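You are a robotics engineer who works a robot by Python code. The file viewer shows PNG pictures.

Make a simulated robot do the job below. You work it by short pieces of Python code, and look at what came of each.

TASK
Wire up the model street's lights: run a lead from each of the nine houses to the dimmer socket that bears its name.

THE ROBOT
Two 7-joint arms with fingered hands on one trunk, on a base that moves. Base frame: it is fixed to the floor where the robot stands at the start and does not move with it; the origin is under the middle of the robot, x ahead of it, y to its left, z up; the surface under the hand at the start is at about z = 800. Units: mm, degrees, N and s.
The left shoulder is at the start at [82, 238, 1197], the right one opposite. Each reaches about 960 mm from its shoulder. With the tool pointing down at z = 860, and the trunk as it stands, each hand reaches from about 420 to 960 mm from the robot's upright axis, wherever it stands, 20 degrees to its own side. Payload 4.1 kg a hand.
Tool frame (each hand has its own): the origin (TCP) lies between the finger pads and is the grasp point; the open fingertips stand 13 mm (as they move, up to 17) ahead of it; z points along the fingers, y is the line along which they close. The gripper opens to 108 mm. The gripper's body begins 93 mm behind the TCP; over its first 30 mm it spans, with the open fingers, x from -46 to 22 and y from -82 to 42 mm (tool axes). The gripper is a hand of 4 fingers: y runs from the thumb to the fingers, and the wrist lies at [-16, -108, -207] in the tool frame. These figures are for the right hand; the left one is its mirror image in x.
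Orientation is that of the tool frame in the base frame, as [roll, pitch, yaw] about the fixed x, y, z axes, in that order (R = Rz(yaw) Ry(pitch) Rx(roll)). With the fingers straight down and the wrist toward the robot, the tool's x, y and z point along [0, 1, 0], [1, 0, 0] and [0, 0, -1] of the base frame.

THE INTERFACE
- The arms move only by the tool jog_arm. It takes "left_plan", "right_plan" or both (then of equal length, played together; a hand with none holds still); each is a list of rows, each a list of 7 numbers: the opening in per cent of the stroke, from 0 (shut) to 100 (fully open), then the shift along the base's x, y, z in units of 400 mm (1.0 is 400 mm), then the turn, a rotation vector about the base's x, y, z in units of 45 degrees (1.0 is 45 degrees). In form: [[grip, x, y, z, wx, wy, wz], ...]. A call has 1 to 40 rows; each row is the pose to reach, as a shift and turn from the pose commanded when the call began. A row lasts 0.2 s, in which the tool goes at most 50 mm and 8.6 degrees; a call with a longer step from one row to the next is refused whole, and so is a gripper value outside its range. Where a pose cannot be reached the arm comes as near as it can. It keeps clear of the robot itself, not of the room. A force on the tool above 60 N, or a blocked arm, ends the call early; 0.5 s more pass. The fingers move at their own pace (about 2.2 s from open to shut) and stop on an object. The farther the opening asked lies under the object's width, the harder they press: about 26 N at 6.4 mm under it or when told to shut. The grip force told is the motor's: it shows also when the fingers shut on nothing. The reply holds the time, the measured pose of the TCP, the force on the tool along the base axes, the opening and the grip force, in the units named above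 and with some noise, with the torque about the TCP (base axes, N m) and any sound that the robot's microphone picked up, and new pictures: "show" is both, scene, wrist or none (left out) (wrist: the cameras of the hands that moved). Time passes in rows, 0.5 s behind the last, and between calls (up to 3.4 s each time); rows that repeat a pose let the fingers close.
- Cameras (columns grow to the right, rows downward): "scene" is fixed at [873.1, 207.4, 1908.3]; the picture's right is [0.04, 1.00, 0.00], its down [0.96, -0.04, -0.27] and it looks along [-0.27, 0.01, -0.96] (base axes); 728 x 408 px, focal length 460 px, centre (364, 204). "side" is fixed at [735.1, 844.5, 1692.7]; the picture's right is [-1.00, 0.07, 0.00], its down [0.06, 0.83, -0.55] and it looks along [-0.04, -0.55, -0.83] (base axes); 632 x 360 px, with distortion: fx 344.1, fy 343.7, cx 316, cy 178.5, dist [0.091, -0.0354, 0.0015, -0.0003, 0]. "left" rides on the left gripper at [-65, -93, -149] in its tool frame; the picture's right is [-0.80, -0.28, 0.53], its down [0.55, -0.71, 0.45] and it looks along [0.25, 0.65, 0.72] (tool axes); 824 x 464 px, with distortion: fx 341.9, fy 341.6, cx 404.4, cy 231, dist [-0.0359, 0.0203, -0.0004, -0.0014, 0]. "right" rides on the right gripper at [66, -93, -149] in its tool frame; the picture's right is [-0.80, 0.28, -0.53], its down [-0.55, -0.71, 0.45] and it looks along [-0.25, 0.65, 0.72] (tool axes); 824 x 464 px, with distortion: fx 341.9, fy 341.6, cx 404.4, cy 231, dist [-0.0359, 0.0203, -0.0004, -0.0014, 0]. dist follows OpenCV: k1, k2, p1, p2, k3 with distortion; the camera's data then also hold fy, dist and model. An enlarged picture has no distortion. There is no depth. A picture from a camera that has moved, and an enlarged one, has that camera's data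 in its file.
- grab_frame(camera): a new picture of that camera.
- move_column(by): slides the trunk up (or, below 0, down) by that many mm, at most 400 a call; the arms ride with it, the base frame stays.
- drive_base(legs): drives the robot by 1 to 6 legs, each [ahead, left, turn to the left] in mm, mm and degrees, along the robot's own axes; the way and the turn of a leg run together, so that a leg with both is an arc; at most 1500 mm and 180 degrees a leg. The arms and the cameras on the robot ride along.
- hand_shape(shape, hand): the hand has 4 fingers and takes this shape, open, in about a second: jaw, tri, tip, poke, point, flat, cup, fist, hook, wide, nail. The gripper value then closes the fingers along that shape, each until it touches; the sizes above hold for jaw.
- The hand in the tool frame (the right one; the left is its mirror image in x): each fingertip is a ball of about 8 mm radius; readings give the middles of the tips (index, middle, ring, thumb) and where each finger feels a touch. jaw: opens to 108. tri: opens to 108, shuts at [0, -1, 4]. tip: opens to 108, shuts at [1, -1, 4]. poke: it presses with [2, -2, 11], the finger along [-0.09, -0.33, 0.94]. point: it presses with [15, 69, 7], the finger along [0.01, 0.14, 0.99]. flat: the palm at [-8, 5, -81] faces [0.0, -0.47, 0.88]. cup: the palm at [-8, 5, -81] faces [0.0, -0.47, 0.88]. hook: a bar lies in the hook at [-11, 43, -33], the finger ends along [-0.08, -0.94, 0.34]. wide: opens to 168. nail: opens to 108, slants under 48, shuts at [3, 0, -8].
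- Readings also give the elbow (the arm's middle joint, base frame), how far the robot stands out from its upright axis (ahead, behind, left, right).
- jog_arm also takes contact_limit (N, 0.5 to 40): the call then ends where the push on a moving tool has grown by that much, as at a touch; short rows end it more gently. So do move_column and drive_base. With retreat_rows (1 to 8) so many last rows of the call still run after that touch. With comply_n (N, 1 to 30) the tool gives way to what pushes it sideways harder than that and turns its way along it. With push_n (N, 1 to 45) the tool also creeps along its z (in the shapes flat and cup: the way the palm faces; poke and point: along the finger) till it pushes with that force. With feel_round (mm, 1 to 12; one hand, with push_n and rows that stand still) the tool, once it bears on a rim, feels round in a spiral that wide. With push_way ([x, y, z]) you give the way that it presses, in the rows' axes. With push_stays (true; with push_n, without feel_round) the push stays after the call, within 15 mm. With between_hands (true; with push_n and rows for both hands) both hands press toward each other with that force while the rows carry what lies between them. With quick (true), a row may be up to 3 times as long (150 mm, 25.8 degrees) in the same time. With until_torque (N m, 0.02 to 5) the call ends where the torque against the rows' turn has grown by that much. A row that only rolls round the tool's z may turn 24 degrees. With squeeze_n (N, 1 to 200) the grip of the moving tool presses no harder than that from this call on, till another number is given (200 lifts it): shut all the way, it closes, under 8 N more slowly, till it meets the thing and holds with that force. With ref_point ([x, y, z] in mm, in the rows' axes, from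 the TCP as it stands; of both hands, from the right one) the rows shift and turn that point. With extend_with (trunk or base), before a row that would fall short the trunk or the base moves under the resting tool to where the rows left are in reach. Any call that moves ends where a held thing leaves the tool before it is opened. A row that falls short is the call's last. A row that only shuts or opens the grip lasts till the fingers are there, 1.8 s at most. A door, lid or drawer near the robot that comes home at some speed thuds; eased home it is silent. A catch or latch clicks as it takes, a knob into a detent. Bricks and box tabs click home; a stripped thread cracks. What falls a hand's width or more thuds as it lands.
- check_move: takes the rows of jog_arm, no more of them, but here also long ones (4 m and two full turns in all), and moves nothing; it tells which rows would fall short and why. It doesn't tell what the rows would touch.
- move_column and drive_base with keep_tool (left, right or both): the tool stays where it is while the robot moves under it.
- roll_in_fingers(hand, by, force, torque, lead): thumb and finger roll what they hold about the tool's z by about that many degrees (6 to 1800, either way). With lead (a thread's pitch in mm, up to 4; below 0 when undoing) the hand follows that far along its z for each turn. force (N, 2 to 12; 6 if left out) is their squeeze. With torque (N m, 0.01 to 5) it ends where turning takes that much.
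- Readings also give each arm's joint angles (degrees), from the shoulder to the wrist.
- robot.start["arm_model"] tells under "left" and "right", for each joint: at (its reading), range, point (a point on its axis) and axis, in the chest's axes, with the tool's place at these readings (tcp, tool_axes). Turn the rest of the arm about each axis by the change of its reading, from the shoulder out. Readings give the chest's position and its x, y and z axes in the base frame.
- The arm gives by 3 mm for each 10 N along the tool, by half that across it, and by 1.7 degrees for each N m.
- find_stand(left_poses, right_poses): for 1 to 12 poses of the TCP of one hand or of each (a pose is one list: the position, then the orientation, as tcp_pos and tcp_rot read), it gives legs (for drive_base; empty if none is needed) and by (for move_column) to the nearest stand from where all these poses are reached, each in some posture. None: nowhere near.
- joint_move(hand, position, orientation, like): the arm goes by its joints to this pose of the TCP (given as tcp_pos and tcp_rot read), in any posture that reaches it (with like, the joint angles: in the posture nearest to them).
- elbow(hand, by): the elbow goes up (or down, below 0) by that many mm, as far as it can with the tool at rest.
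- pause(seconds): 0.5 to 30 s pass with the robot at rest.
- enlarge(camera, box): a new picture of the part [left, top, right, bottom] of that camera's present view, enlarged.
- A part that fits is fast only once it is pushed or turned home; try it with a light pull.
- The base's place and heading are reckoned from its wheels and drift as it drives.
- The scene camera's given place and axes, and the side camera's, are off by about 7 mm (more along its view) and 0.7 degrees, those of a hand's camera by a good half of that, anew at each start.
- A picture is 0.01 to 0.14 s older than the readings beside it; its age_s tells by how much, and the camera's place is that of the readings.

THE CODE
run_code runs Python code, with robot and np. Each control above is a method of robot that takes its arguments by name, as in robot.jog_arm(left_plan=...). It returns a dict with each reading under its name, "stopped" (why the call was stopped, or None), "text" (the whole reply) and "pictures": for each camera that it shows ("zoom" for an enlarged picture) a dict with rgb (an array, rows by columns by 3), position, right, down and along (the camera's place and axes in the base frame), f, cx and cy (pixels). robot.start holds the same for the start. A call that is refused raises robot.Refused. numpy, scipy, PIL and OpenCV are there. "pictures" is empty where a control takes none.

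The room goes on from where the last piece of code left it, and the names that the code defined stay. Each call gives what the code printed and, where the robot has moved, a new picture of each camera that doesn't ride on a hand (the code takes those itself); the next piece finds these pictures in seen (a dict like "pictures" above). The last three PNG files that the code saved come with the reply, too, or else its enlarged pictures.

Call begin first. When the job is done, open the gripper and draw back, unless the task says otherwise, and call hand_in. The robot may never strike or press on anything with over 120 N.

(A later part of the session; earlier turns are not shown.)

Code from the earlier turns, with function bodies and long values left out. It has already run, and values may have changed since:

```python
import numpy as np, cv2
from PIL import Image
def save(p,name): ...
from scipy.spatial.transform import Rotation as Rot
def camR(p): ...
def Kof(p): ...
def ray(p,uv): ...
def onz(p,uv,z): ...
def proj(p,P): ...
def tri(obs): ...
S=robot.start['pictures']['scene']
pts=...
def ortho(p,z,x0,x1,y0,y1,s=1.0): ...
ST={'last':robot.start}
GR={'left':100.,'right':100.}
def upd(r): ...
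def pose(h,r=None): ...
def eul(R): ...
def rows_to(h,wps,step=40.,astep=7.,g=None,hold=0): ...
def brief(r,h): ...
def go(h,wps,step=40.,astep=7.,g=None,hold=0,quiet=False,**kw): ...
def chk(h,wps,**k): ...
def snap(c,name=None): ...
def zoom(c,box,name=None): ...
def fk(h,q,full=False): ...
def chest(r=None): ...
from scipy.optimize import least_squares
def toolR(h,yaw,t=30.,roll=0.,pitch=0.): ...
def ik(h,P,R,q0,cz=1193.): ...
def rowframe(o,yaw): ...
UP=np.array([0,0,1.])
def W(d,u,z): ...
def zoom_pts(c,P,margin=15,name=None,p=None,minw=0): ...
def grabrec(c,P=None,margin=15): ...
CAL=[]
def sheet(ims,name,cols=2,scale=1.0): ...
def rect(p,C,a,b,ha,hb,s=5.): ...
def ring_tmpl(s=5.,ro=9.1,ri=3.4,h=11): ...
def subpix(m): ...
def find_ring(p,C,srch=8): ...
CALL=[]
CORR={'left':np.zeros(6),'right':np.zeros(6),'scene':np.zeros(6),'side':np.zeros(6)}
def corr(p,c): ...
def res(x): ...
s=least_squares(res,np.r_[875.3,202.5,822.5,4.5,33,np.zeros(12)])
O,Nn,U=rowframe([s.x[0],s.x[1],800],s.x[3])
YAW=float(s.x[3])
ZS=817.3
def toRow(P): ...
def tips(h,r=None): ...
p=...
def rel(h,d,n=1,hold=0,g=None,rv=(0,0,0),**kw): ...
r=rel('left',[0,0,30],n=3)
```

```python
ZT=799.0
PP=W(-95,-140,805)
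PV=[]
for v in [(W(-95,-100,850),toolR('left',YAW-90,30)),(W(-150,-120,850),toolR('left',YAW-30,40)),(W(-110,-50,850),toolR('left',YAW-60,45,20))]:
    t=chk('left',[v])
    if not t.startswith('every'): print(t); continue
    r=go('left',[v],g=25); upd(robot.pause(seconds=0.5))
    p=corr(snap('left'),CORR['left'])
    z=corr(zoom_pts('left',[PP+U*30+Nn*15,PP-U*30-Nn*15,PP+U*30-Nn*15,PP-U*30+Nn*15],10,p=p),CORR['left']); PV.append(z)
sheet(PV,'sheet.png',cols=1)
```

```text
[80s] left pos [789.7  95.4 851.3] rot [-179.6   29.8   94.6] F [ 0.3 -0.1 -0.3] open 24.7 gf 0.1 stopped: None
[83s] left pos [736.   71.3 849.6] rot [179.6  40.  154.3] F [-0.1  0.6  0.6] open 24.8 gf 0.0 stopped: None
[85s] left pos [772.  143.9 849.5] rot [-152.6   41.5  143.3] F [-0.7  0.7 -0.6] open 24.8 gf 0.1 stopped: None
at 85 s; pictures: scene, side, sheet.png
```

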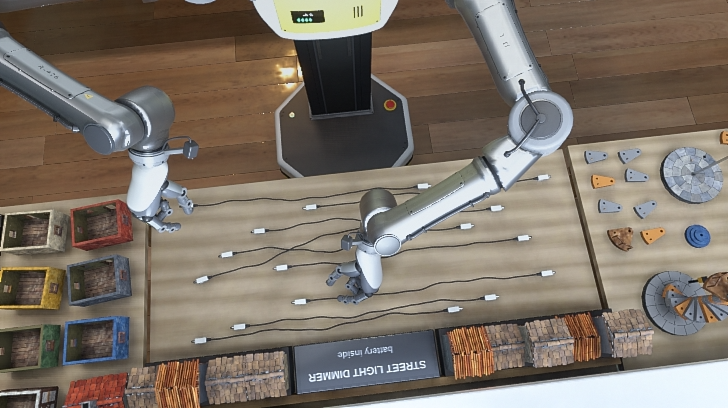

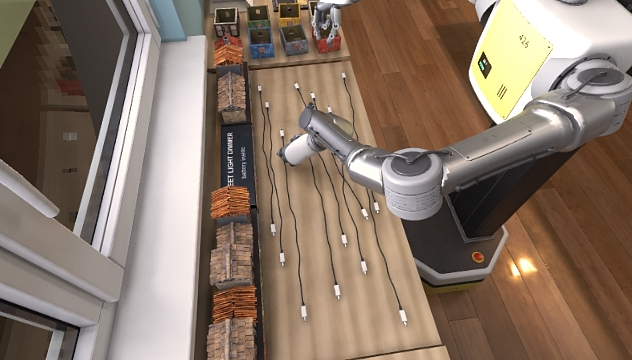

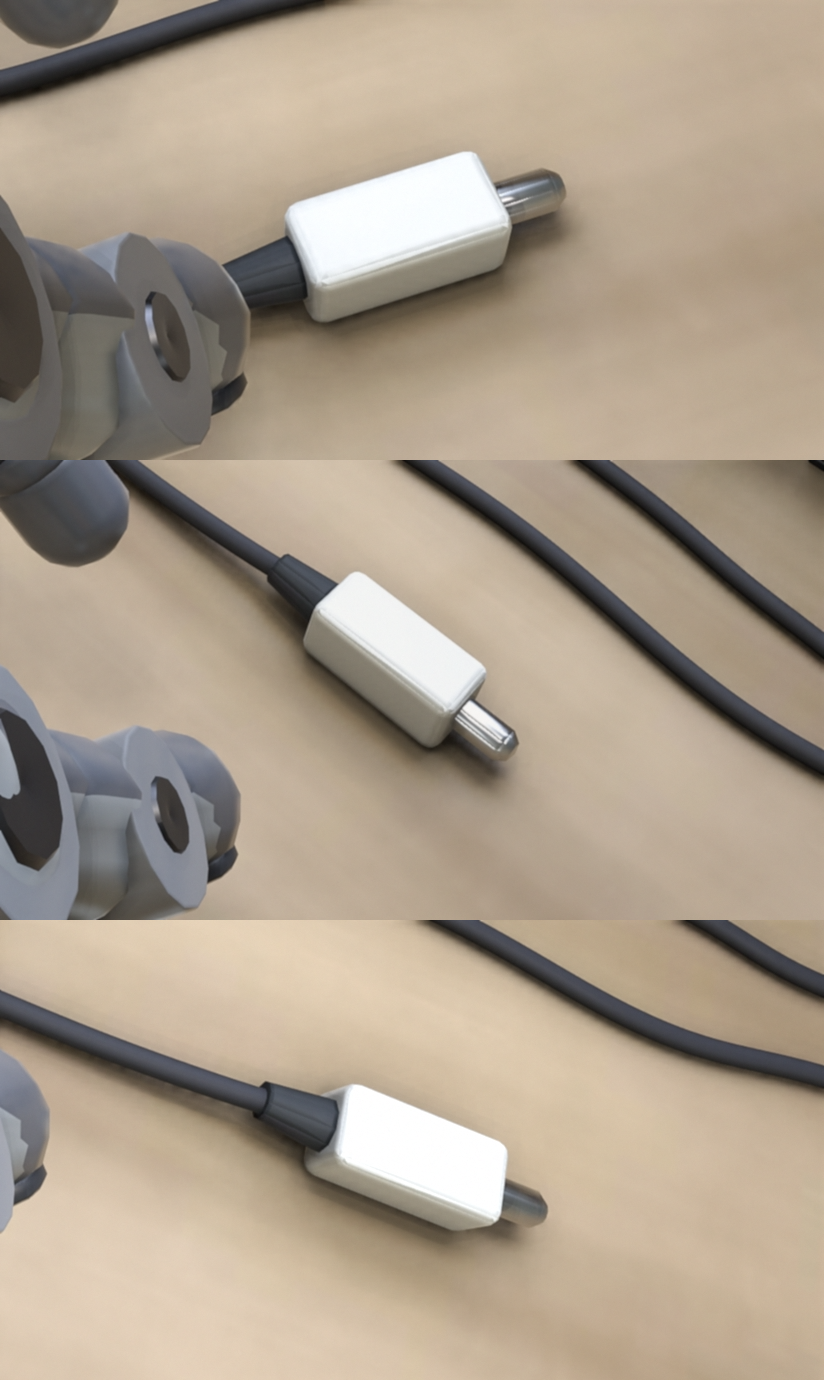

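```python
from scipy.ndimage import map_coordinates, gaussian_filter
from scipy.spatial import ConvexHull
DIMS=dict(L=26.,Wd=12.,H=12.,r=1.3,pl=10.,pr=2.75)
def fib(n):
    i=np.arange(n)+.5; ph=np.arccos(1-2*i/n); th=np.pi*(1+5**.5)*i
    return np.c_[np.cos(th)*np.sin(ph),np.sin(th)*np.sin(ph),np.cos(ph)]
SG=np.array([[a,b,c] for a in(-1,1) for b in(-1,1) for c in(-1,1)],float)
def plugR(yaw,pitch=0,roll=0): return Rot.from_euler('ZYX',[yaw,-pitch,roll],degrees=True).as_matrix()
def body_sil(p,C,R,D=None,n=10):
    """straight silhouette edges of the rounded box: model points (plug frame, on the inner box), outward normals"""
    D=D or DIMS; hs=np.array([D['L'],D['Wd'],D['H']])/2-D['r']
    uv=proj(p,C+(SG*hs)@R.T); hv=ConvexHull(uv).vertices; out=[]
    for a,b in zip(hv,np.roll(hv,-1)):
        e=uv[b]-uv[a]; L=np.linalg.norm(e)
        if L<6: continue
        nr=np.array([e[1],-e[0]])/L
        if nr@(uv[a]-uv.mean(0))<0: nr=-nr
        m=max(3,int(np.linalg.norm((SG[b]-SG[a])*hs)/1.0))
        for t in np.linspace(0.03,0.97,m): out.append((SG[a]*(1-t)+SG[b]*t,nr))
    return out
def sil_uv(p,C,R,S_,N_,D=None):
    D=D or DIMS; hs=np.array([D['L'],D['Wd'],D['H']])/2-D['r']
    P=C+(S_*hs)@R.T; dep=(P-p['position'])@p['along']
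    return proj(p,P)+N_*(D['r']*p['f']/dep)[:,None]
def feat(p):
    if '_f' not in p:
        im=np.asarray(p['rgb']).astype(float)
        p['_f']=gaussian_filter(im[...,2]-0.0*im[...,0],1.0)
    return p['_f']
def edge_search(p,uv,N_,w):
    f=feat(p); ts=np.arange(-w,w+.01,.5)
    X=uv[:,None,:]+N_[:,None,:]*ts[None,:,None]
    v=map_coordinates(f,[X[...,1],X[...,0]],order=1,mode='nearest')
    g=-np.gradient(np.log(v+25),axis=1)
    k=(g*np.exp(-(ts/w)**2*0.7)).argmax(1); return ts[k],g[np.arange(len(k)),k]
def draw_plug(p,C,R,D=None,im=None,col=(255,0,0)):
    D=D or DIMS
    im=np.ascontiguousarray(np.asarray(p['rgb']).astype(np.uint8).copy()) if im is None else im
    hs=np.array([D['L'],D['Wd'],D['H']])/2-D['r']
    def hull(P,c):
        uv=proj(p,C+P@R.T); hv=ConvexHull(uv).vertices
        cv2.polylines(im,[np.round(uv[hv]*16).astype(np.int32)],True,c,1,cv2.LINE_AA,4)
    hull((SG[:,None,:]*hs+fib(60)[None]*D['r']).reshape(-1,3),col)
    a=np.linspace(0,2*np.pi,24)
    hull(np.concatenate([np.c_[np.full(24,D['L']/2+x),rr*np.cos(a),rr*np.sin(a)] for x,rr in((0,D['pr']),(D['pl']-1.6,D['pr']),(D['pl'],D['pr']-1.2))]),(0,200,0))
    return im
X0,_=tri([(PV[0],(398,236)),(PV[1],(395,659-460)),(PV[2],(408,1157-920))]); print(X0,_)
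x=np.r_[X0,YAW-90,26,12,12,np.zeros(9)]
for w in (14,8,5,3,3):
    D=dict(DIMS,L=x[4],Wd=x[5],H=x[6]); ob=[]
    for i,p in enumerate(PV):
        C=x[:3]+x[7+3*i:10+3*i]; R=plugR(x[3]); sl=body_sil(p,C,R,D); S_=np.array([a for a,b in sl]);N_=np.array([b for a,b in sl])
        uv=sil_uv(p,C,R,S_,N_,D); t,g=edge_search(p,uv,N_,w); ob.append((S_,N_,uv+N_*t[:,None],g))
    def f(x):
        D=dict(DIMS,L=x[4],Wd=x[5],H=x[6]); o=[]
        for i,p in enumerate(PV):
            S_,N_,m,g=ob[i]; o+=list(((sil_uv(p,x[:3]+x[7+3*i:10+3*i],plugR(x[3]),S_,N_,D)-m)*N_).sum(1))
        return np.r_[o,x[7:]*1.]
    x=least_squares(f,x,loss='cauchy',f_scale=0.8).x
print(x)
D=dict(DIMS,L=x[4],Wd=x[5],H=x[6])
sheet([draw_plug(p,x[:3]+x[7+3*i:10+3*i],plugR(x[3]),D) for i,p in enumerate(PV)],'sheet.png',cols=1)
```

```text
[789.81  57.81 807.99] [0.6408936928008513, 1.1880259019234514, 0.5717478883419176]
[789.31  58.6  807.47 -85.82  25.33  11.69  11.5    0.12  -0.43  -0.     2.78   0.13  -0.97  -0.43   0.22   0.94]
at 85 s; pictures: sheet.png
```

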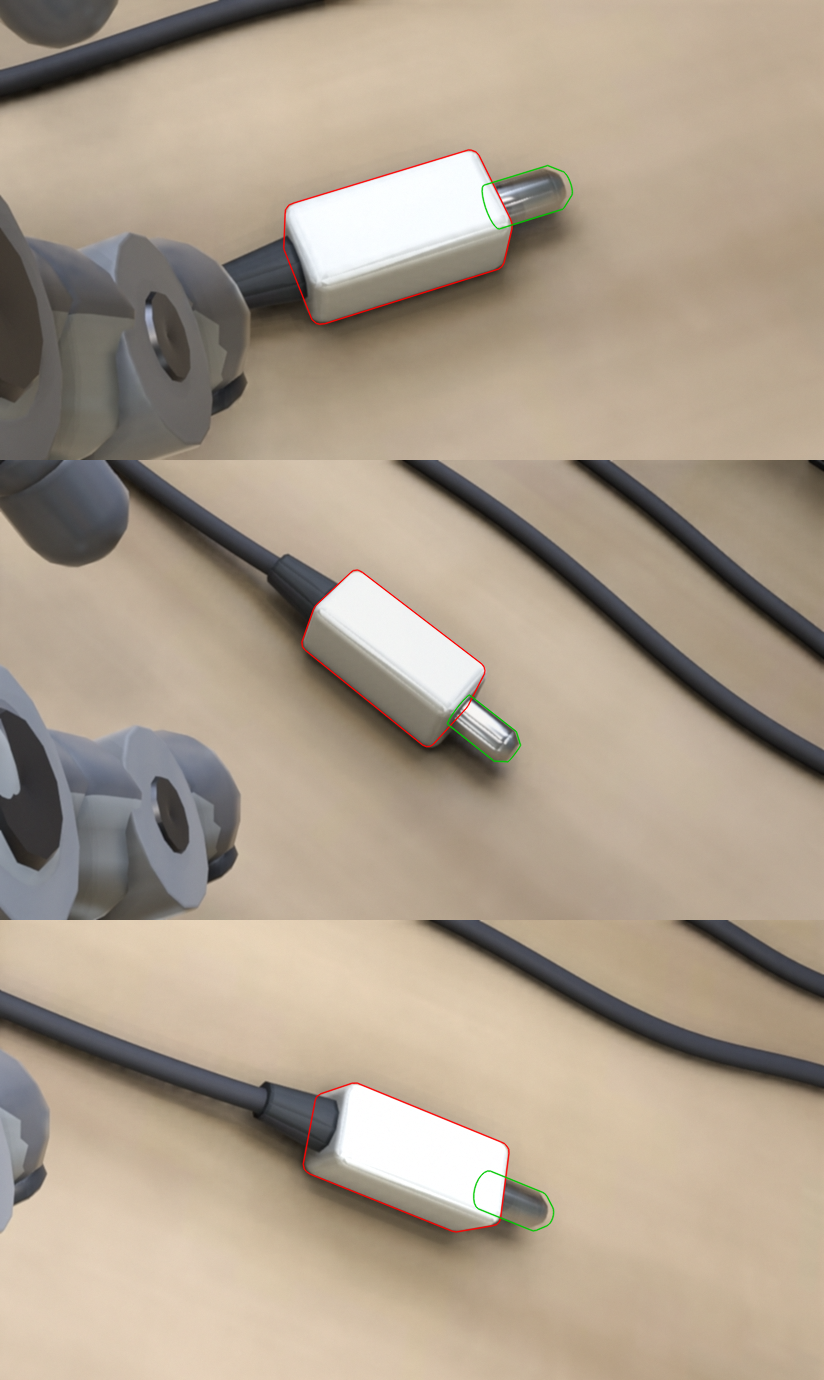

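```python
DIMS=dict(L=25.5,Wd=11.7,H=11.7,r=1.3,pl=9.3,pr=2.7)
ZP=ZT+5.8
def cs(c):
    return corr(snap(c),CORR[c])
def czoom(c,P,margin=8,p=None):
    return corr(zoom_pts(c,P,margin,p=p or cs(c)),CORR[c])
def around(C,r): return [np.array(C)+np.array([a,b,0])*r for a,b in((1,0),(-1,0),(0,1),(0,-1))]
def coarse_plug(p,C,yaw,srch=18,dy=25):
    """template search for the white top face on the plane of the plug's top"""
    s=3; best=None
    top=np.array([C[0],C[1],C[2]+5.8])
    A,B=np.meshgrid(np.arange(-16*s,16*s+1)/s,np.arange(-9*s,9*s+1)/s)
    T=((abs(A)<12.3)&(abs(B)<5.5)).astype(np.float32)
    for y in np.arange(yaw-dy,yaw+dy+.1,5):
        R=plugR(y); im=rect(p,top,R[:,0],R[:,1],16+srch,9+srch,s)[...,2].astype(np.float32)
        m=cv2.matchTemplate(im,T,cv2.TM_CCOEFF_NORMED); i,j,sc=subpix(m)
        if best is None or sc>best[0]: best=(sc,np.array(C)+R[:,0]*(i/s-srch)+R[:,1]*(j/s-srch),y)
    return best
def fit_plug(p,x0,prior,ws=(14,8,5,3,3),mask=None):
    """x = centre(3), yaw, pitch, roll; prior(x) gives extra residuals"""
    x=np.array(x0,float)
    for w in ws:
        R=plugR(*x[3:6]); sl=body_sil(p,x[:3],R)
        if mask: sl=[a for a in sl if mask(a[0])]
        S_=np.array([a for a,b in sl]);N_=np.array([b for a,b in sl])
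        uv=sil_uv(p,x[:3],R,S_,N_); t,g=edge_search(p,uv,N_,w); m=uv+N_*t[:,None]
        wt=np.clip(g/0.02,0,1)
        def f(x):
            e=((sil_uv(p,x[:3],plugR(*x[3:6]),S_,N_)-m)*N_).sum(1)
            c=max(0.8,w/4); return np.r_[wt*np.sign(e)*c*np.sqrt(np.log1p((e/c)**2)),prior(x)]
        x=least_squares(f,x).x
    e=((sil_uv(p,x[:3],plugR(*x[3:6]),S_,N_)-m)*N_).sum(1)
    return x,float(np.mean((abs(e)<1.2)&(wt>.5)))
def see_plug(h,C,yaw,srch=18,dy=25,name='plug.png'):
    C=np.array([C[0],C[1],ZP]); p=cs(h)
    sc,C1,y1=coarse_plug(p,C,yaw,srch,dy)
    z=czoom(h,around(C1,26),4,p)
    sc,C1,y1=coarse_plug(z,C1,y1,5,10)
    x,q=fit_plug(z,np.r_[C1,y1,0,0],lambda x:np.r_[(x[2]-ZP)*50,x[4:6]*10])
    if name: Image.fromarray(draw_plug(z,x[:3],plugR(*x[3:6]))).save(name)
    print('plug row',toRow(x[:3]),'yaw-row',round(x[3]-YAW,1),'score',round(float(sc),2),'inl',round(q,2))
    return x,z
MID={'left':np.array([0.0,-0.3,3.8]),'right':np.array([0.3,0.0,3.8])}
r=go('left',[(W(-93,-130,845),toolR('left',YAW-90,30))],g=21)
upd(robot.pause(seconds=0.5))
x,z=see_plug('left',W(-95,-137,ZP),YAW-90)
snap('left','left.png')
```

```text
[87s] left pos [795.1  66.3 845.9] rot [179.8  29.7  93.7] F [ 0.3  0.1 -0.5] open 20.9 gf 0.0 stopped: None
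plug row [ -76.87 -153.91  804.8 ] yaw-row -86.3 score 0.62 inl 0.0
at 88 s; pictures: scene, side, plug.png, left.png
```

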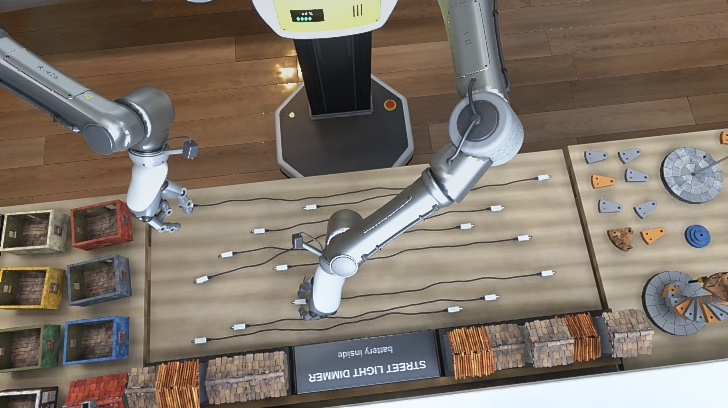

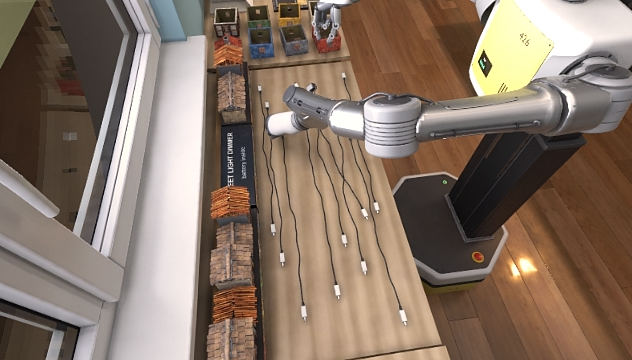

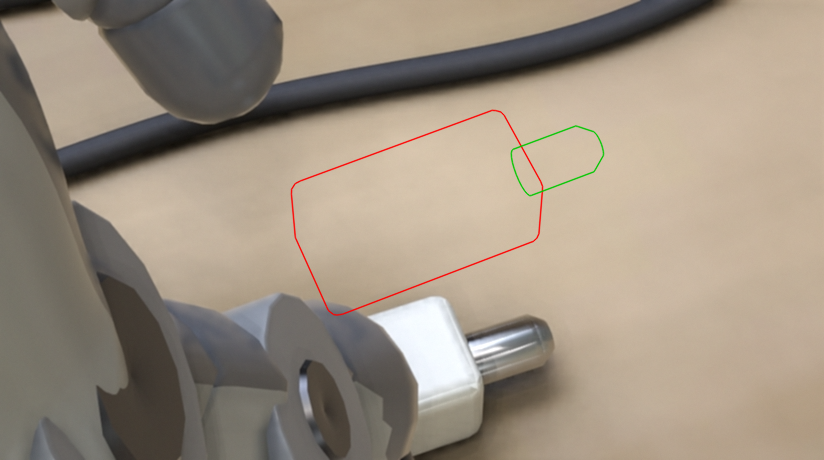

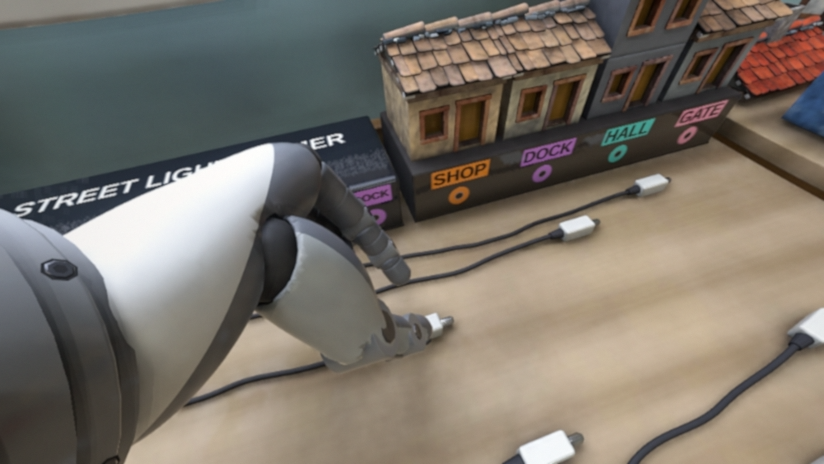

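```python
def fdir(yaw): return np.array([np.cos(np.radians(yaw)),np.sin(np.radians(yaw)),0])
def settle(t=0.5): return upd(robot.pause(seconds=t))
def fine(h,P,R,tol=0.5,n=3,step=20,**kw):
    for i in range(n):
        p,Rc=pose(h)
        if np.linalg.norm(p-P)<tol and np.degrees((R*Rc.inv()).magnitude())<0.5: break
        r=go(h,[(P,R)],step=step,hold=1,quiet=True,**kw)
        if r['stopped']: break
    return ST['last']
h='left'
C=W(-98,-137,ZP); R=toolR(h,YAW-90,30)
fine(h,C-fdir(YAW-90)*36+UP*30,R,1.5); settle()
x,z=see_plug(h,C,YAW-90)
X_pick=x.copy()
R=toolR(h,x[3],30); T=x[:3]-R.apply(MID[h]); T[2]=ZT+14+16
fine(h,T,R); 
T[2]=ZT+14+2; go(h,[(T,R)],step=5,contact_limit=4); fine(h,T,R)
print(toRow(tips(h)[[0,3]]),ST['last'].get(h+'_touch'))
z=czoom(h,around(x[:3],28),4); Image.fromarray(draw_plug(z,x[:3],plugR(*x[3:6]))).save('plug2.png')
```

```text
plug row [ -96.4  -137.55  804.8 ] yaw-row -90.0 score 0.88 inl 0.81
[92s] left pos [791.5  61.5 815.8] rot [-179.9   30.    94.1] F [-0.3  0.4  1. ] open 20.9 gf 0.1 stopped: None
[[ -77.71 -137.06  810.81]
 [-116.   -134.05  812.31]] None
at 94 s; pictures: scene, side, plug.png, plug2.png
```

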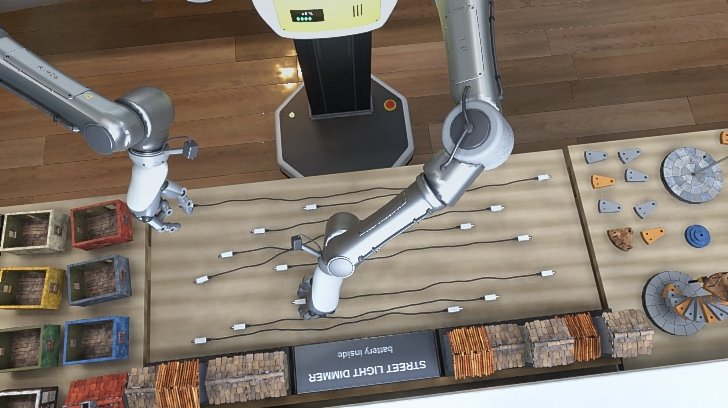

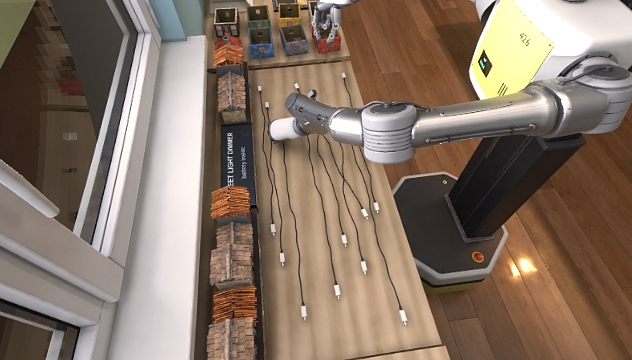

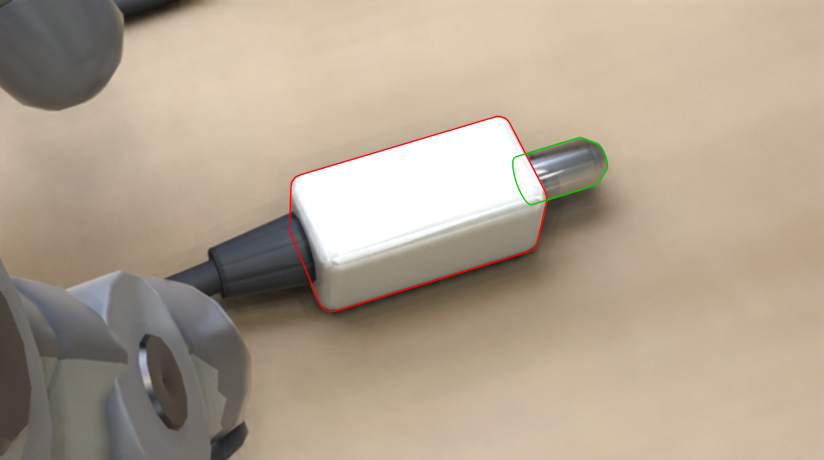

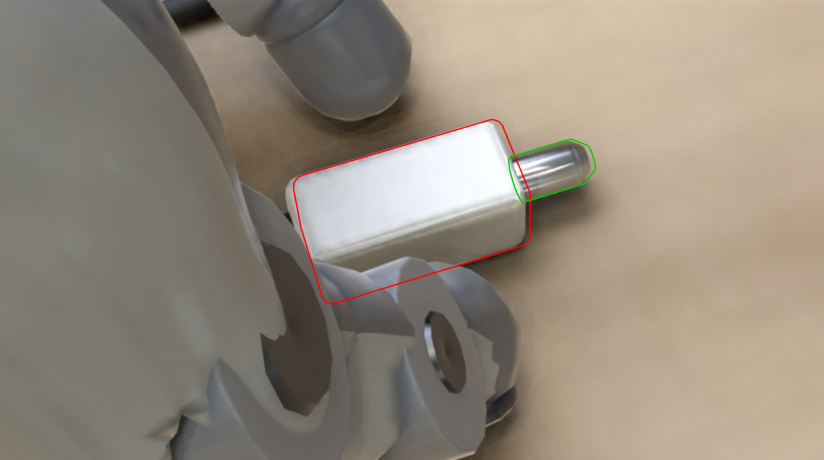

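```python
def mforce(h,r=None): r=r or ST['last']; return np.array(r.get(h+'_mean force',r[h+'_wrist_force']))
for i in range(6):
    r=rel(h,[0,0,-0.8],hold=3); print(pose(h)[0],mforce(h))
    if mforce(h)[2]>0.8: break
r=rel(h,[0,0,0],g=0,hold=4,squeeze_n=14); brief(r,h); print(r[h+'_fingertips'],r.get(h+'_touch'),mforce(h))
z=czoom(h,around(x[:3],28),4); a=draw_plug(z,x[:3],plugR(*x[3:6]))
p0,R0=pose(h)
r=rel(h,[0,0,20],n=4,hold=3); brief(r,h); print(r[h+'_fingertips'],r.get(h+'_touch'),mforce(h))
p1,R1=pose(h); C1=p1+(R1*R0.inv()).apply(x[:3]-p0)
z1=czoom(h,around(C1,28),4); b=draw_plug(z1,C1,(R1*R0.inv()).as_matrix()@plugR(*x[3:6]))
sheet([a,b],'sheet.png',cols=1)
zz=zoom('side',[255,105,315,150],'zs.png')
```

```text
[790.6  60.9 814.7] [ 0.14  0.43 -0.13]
[790.1  61.1 813.3] [-0.01  0.06  1.82]
[97s] left pos [790.4  61.2 812.9] rot [-179.6   29.9   94.2] F [0.5 0.5 1. ] open 7.5 gf 6.4 stopped: None
[[-0.9, 9.9, 4.2], [9.2, -3.7, -57.3], [26.9, -6.8, -66.3], [-0.8, -13.9, 2.7]] [[-0.9, 4.0, 3.5], None, None, [0.9, -8.9, 3.3]] [-0.12 -0.01  1.5 ]
[99s] left pos [790.8  62.1 833.2] rot [-179.6   29.9   94.2] F [ 0.6  0.3 -0.1] open 8.9 gf 6.0 stopped: None
[[-0.7, 9.4, 3.3], [9.2, -2.3, -63.0], [26.4, -4.5, -70.9], [-0.8, -13.9, 2.7]] [[-1.0, 4.6, 4.0], None, None, [-0.3, -7.7, 2.7]] [-0.09  0.06 -0.03]
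at 99 s; pictures: scene, side, sheet.png, zs.png
```

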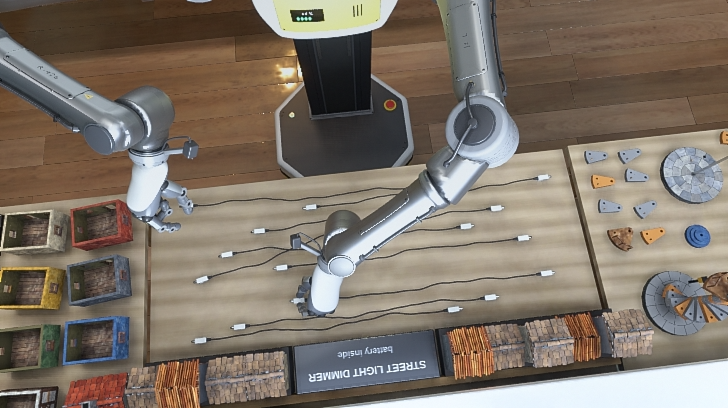

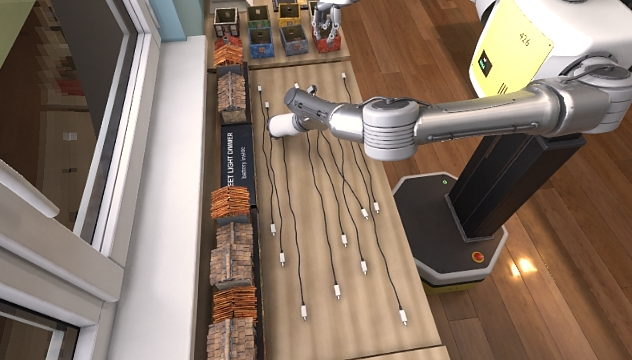

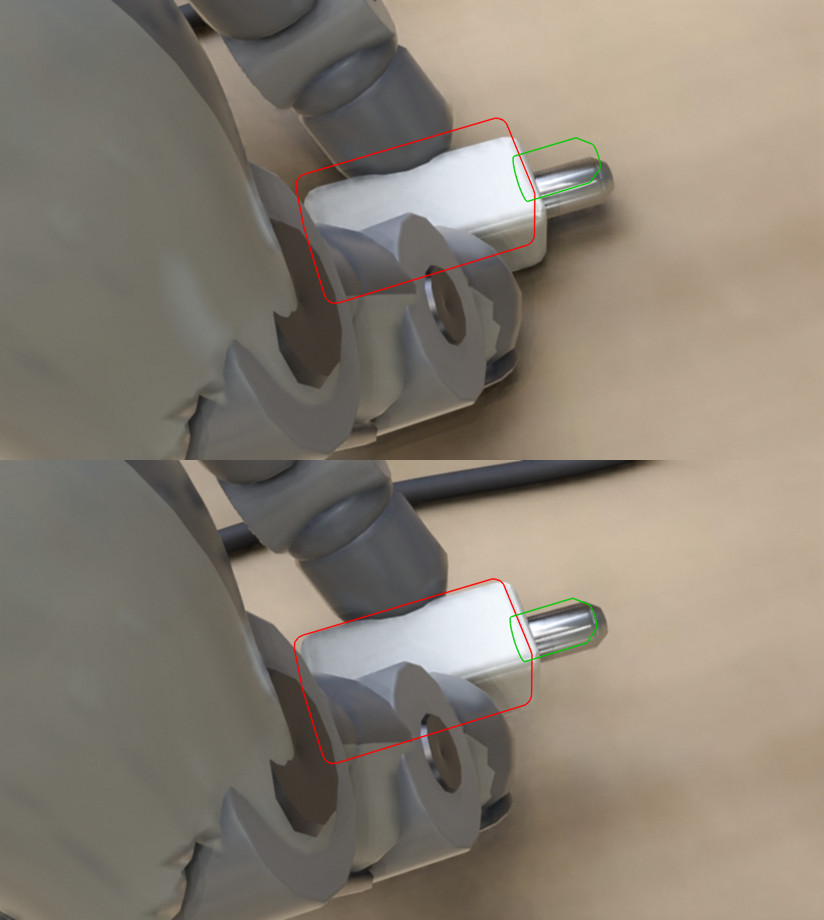

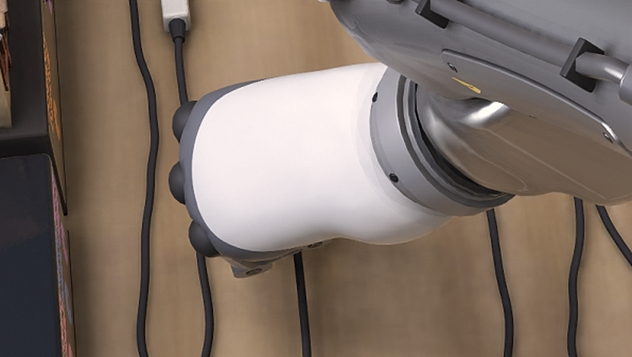

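```python
r=settle(1.5); brief(r,h); print(r[h+'_fingertips'],r.get(h+'_touch'))
r=rel(h,[0,0,0],g=0,hold=6,squeeze_n=25); brief(r,h); print(r[h+'_fingertips'],r.get(h+'_touch'))
z1=czoom(h,around(C1,28),4); b=draw_plug(z1,C1,(R1*R0.inv()).as_matrix()@plugR(*x[3:6])); Image.fromarray(b).save('plug.png')
print(r['text'])
print(chk(h,[(W(-120,-130,870),None),(W(-110,99,860),toolR(h,YAW,30)),(W(-15,99,826),None)]))
```

```text
[100s] left pos [790.8  62.1 833.2] rot [-179.6   29.9   94.2] F [ 0.1  0.2 -0.5] open 10.0 gf 6.9 stopped: None
[[-0.7, 9.4, 3.3], [9.2, -2.3, -63.0], [26.4, -4.5, -70.9], [-0.1, -15.0, 3.2]] [[-0.9, 4.0, 4.1], None, None, [-0.6, -8.7, 3.4]]
[102s] left pos [790.8  62.1 833.2] rot [-179.6   29.9   94.2] F [-0.3  0.7  0. ] open 8.3 gf 10.7 stopped: None
[[-2.1, 9.4, 3.8], [9.2, -2.3, -63.0], [26.4, -4.5, -70.9], [-0.2, -14.1, 2.5]] [[-2.6, 3.5, 3.4], None, None, [-1.0, -8.0, 2.7]]
clock: 102.3
left_tcp_pos: [790.8, 62.1, 833.2]
left_tcp_rot: [-179.6, 29.9, 94.2]
left_wrist_force: [-0.3, 0.7, 0.0]
left_mean force: [0.09, 0.22, -0.08]
left_ft_torque: [0.03, 0.01, 0.0]
left_opening: 8.3
left_finger_force: 10.7
left_shape: tip
left_fingertips: [[-2.1, 9.4, 3.8], [9.2, -2.3, -63.0], [26.4, -4.5, -70.9], [-0.2, -14.1, 2.5]]
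left_touch: [[-2.6, 3.5, 3.4], -, -, [-1.0, -8.0, 2.7]]
left_joint angles: [88.8, 20.9, -102.5, 72.3, -130.3, 30.3, -66.4]
left_elbow: [553.9, 416.3, 1204.5]
right_tcp_pos: [632.6, -147.3, 1019.8]
right_tcp_rot: [-179.6, -15.1, 54.4]
right_wrist_force: [0.2, 0.2, 1.2]
right_mean force: [-0.03, -0.04, -0.06]
right_ft_torque: [0.0, 0.03, 0.0]
right_opening: 19.4
right_finger_force: 0.0
right_shape: tip
right_fingertips: [[0.5, 19.0, 5.0], [-9.9, -3.9, -51.6], [-27.2, -7.9, -59.7], [-0.8, -18.6, 3.2]]
right_joint angles: [89.9, 93.8, -88.8, 130.9, -119.8, 69.5, -69.9]
right_elbow: [348.8, -417.1, 1326.2]
left joints allow a turn about the tool's z of: [110.0, -100.0]
trunk travel left (down, up): [-705.0, 235.0]
robot x, y, heading: [95.4, 150.1, 4.3]
stands out: [735.0, 289.0, 313.0, 665.0]
chest position: [100.3, 149.6, 1199.2]
chest axes: [[0.9976, 0.0695, -0.0042], [-0.0695, 0.9976, 0.0018], [0.0043, -0.0015, 1.0]]
every row is in reach
left fingertips at the last pose, as now bent (base frame): [[858.0, 308.0, 824.0], [816.0, 294.0, 877.0], [796.0, 289.0, 874.0], [857.0, 285.0, 824.0]]
at 102 s; pictures: scene, side, plug.png
```

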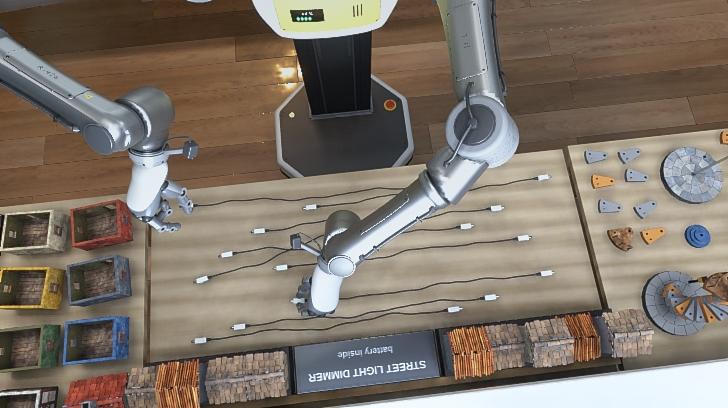

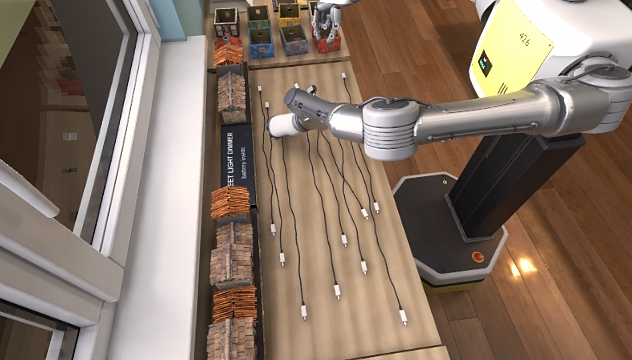

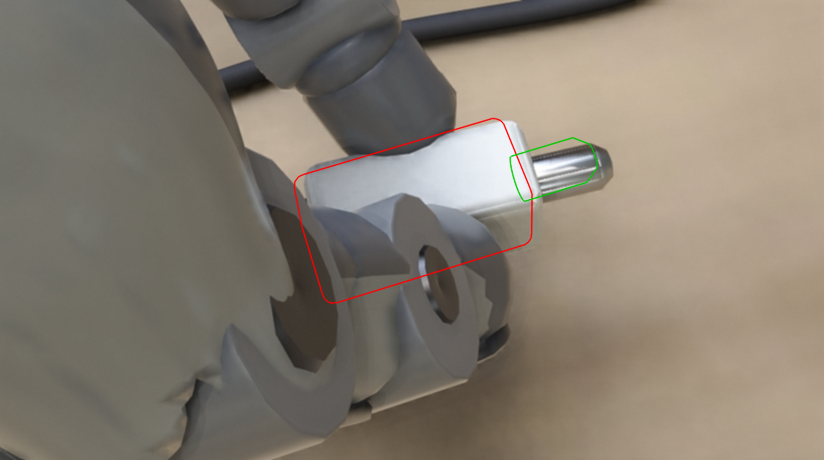

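```python
wp=[(W(-100,-135,860),None),(W(-165,-60,865),toolR(h,YAW-60,30)),(W(-170,50,865),toolR(h,YAW-20,30)),(W(-120,99,855),toolR(h,YAW,30)),(W(-50,99,830),None)]
print(chk(h,wp,step=25,astep=5))
r=go(h,wp,step=25,astep=5,hold=1); print(r[h+'_fingertips'],r.get(h+'_touch'),r['left_joint angles'])
p=cs('left'); save(p,'left.png')
z1=czoom(h,around(W(-30,99,818),40),4); save(z1,'plug.png')
zoom('scene',[330,230,570,365],'zs.png')
```

```text
every row is in reach
left fingertips at the last pose, as now bent (base frame): [[823.0, 306.0, 828.0], [781.0, 291.0, 881.0], [761.0, 287.0, 878.0], [822.0, 283.0, 828.0]]
[108s] left pos [819.8 296.1 830.7] rot [ 179.8   30.1 -175.6] F [-0.1  0.7 -0.1] open 6.5 gf 11.5 stopped: None
[[-1.0, 8.6, 4.0], [8.6, -2.0, -64.6], [27.0, -3.6, -72.3], [0.5, -13.3, 4.4]] [[-0.7, 5.0, 4.3], None, None, [0.1, -7.4, 3.2]] [81.7, 21.5, -91.4, 64.2, -128.7, 92.9, -14.2]
at 108 s; pictures: scene, side, left.png, plug.png, zs.png
```

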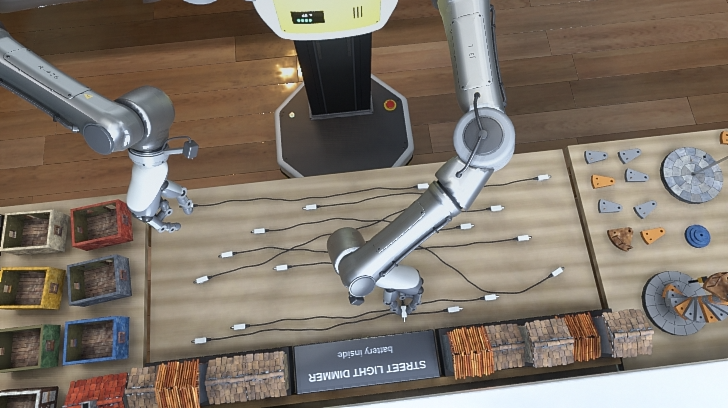

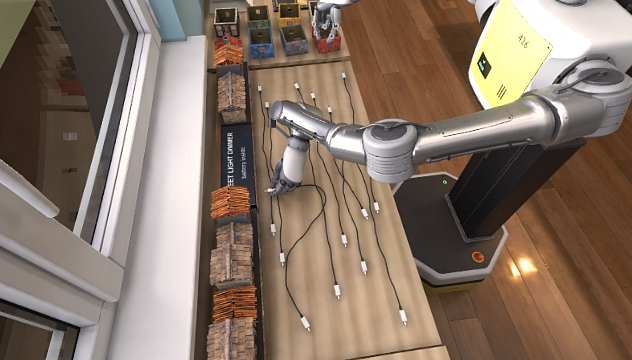

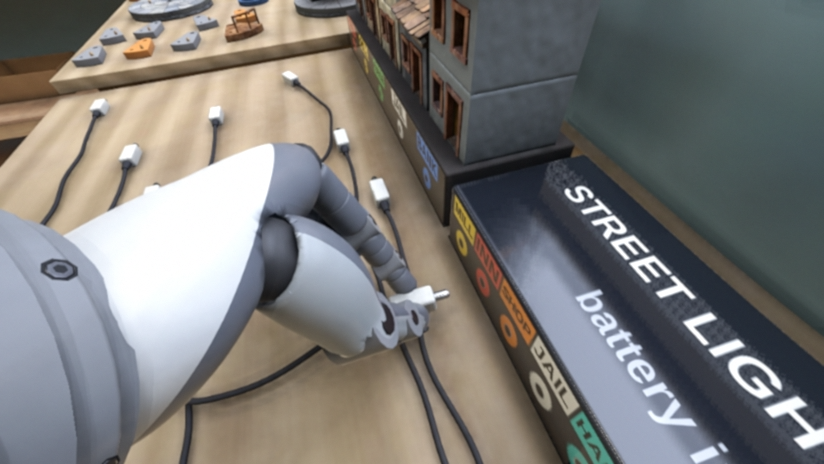

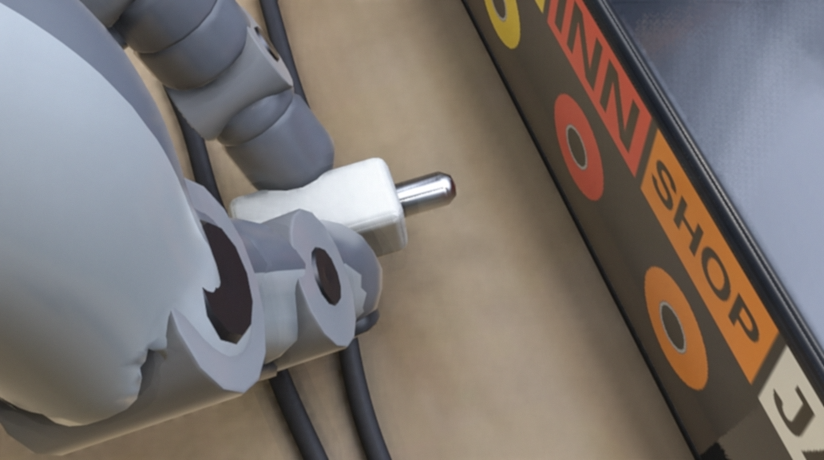

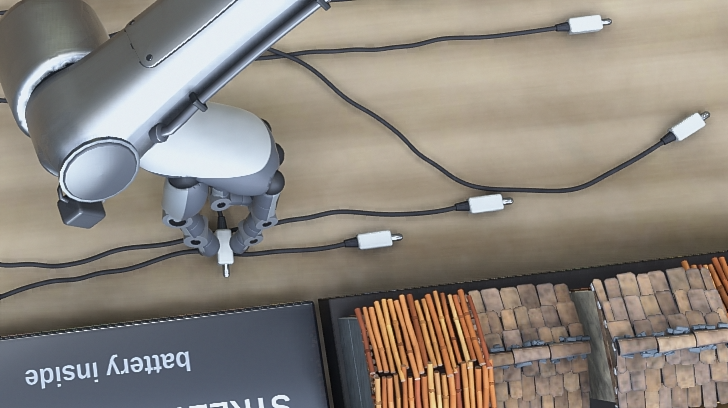

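```python
Pm=W(-25,99,818)
uv=proj(S,Pm)[0]; zs=zoom('scene',[uv[0]-45,uv[1]-25,uv[0]+45,uv[1]+25],'zs.png'); print(zs['f'])
SD=robot.start['pictures']['side']
uv=proj(SD,Pm)[0]; zd=zoom('side',[uv[0]-40,uv[1]-22,uv[0]+40,uv[1]+22],'zd.png'); print(zd['f'])
```

```text
3722.9
2737.8
at 108 s; pictures: zs.png, zd.png
```

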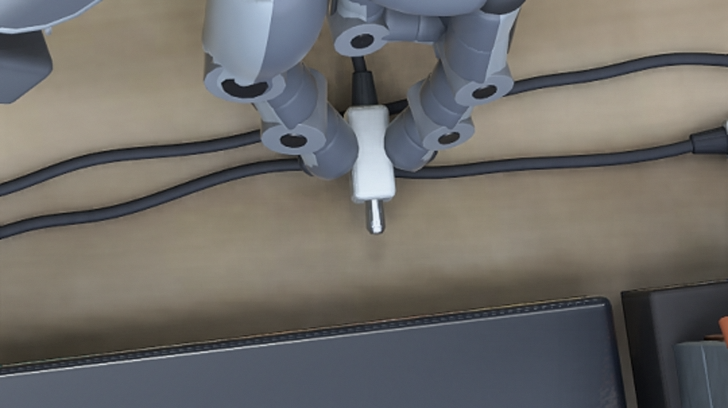

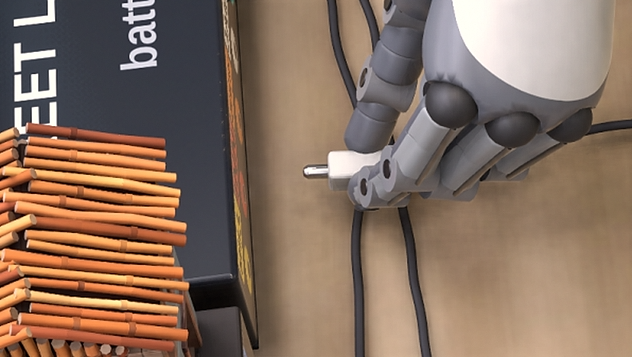

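```python
def szoom(P,hw=60,cam='scene',name=None):
    base=S if cam=='scene' else SD
    uv=proj(corr(base,CORR[cam]),P)[0]; H,Wd=base['rgb'].shape[:2]; hh=hw*H/Wd
    u=np.clip(uv[0],hw,Wd-hw); v=np.clip(uv[1],hh,H-hh)
    z=zoom(cam,[u-hw,v-hh,u+hw,v+hh],name); z['raw']=dict(z); return corr(z,CORR[cam])
za=szoom(W(20,0,851),82)
def grid_top(p,z,d0,d1,u0,u1,s=4,step=10):
    im=rect(p,W((d0+d1)/2,(u0+u1)/2,z),-U,-Nn,(u1-u0)/2,(d1-d0)/2,s).copy()
    for u in range(int(np.ceil(u0/step)*step),int(u1)+1,step):
        X=int(round((u1-u)*s)); cv2.line(im,(X,0),(X,8),(255,0,0),1)
        if u%(2*step)==0: cv2.putText(im,str(u),(X-12,20),0,0.35,(255,0,0),1,cv2.LINE_AA)
    for d in range(int(np.ceil(d0/step)*step),int(d1)+1,step):
        Y=int(round((d1-d)*s)); cv2.line(im,(0,Y),(8,Y),(255,0,0),1)
        if d%(2*step)==0: cv2.putText(im,str(d),(10,Y+4),0,0.35,(255,0,0),1,cv2.LINE_AA)
    return im
Image.fromarray(grid_top(za,851,-60,130,-180,180)).save('o.png')
def face(p,u0,u1,d=0,s=4):
    return rect(p,W(d,(u0+u1)/2,ZS+15),-U,-UP,(u1-u0)/2,45,s)
sheet([face(corr(CAL[2]['zoom'],CORR['right']),-170,170),face(corr(CALL[2]['zoom'],CORR['left']),-170,170)],'sheet.png',cols=1)
```

```text
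at 108 s; pictures: o.png, sheet.png
```

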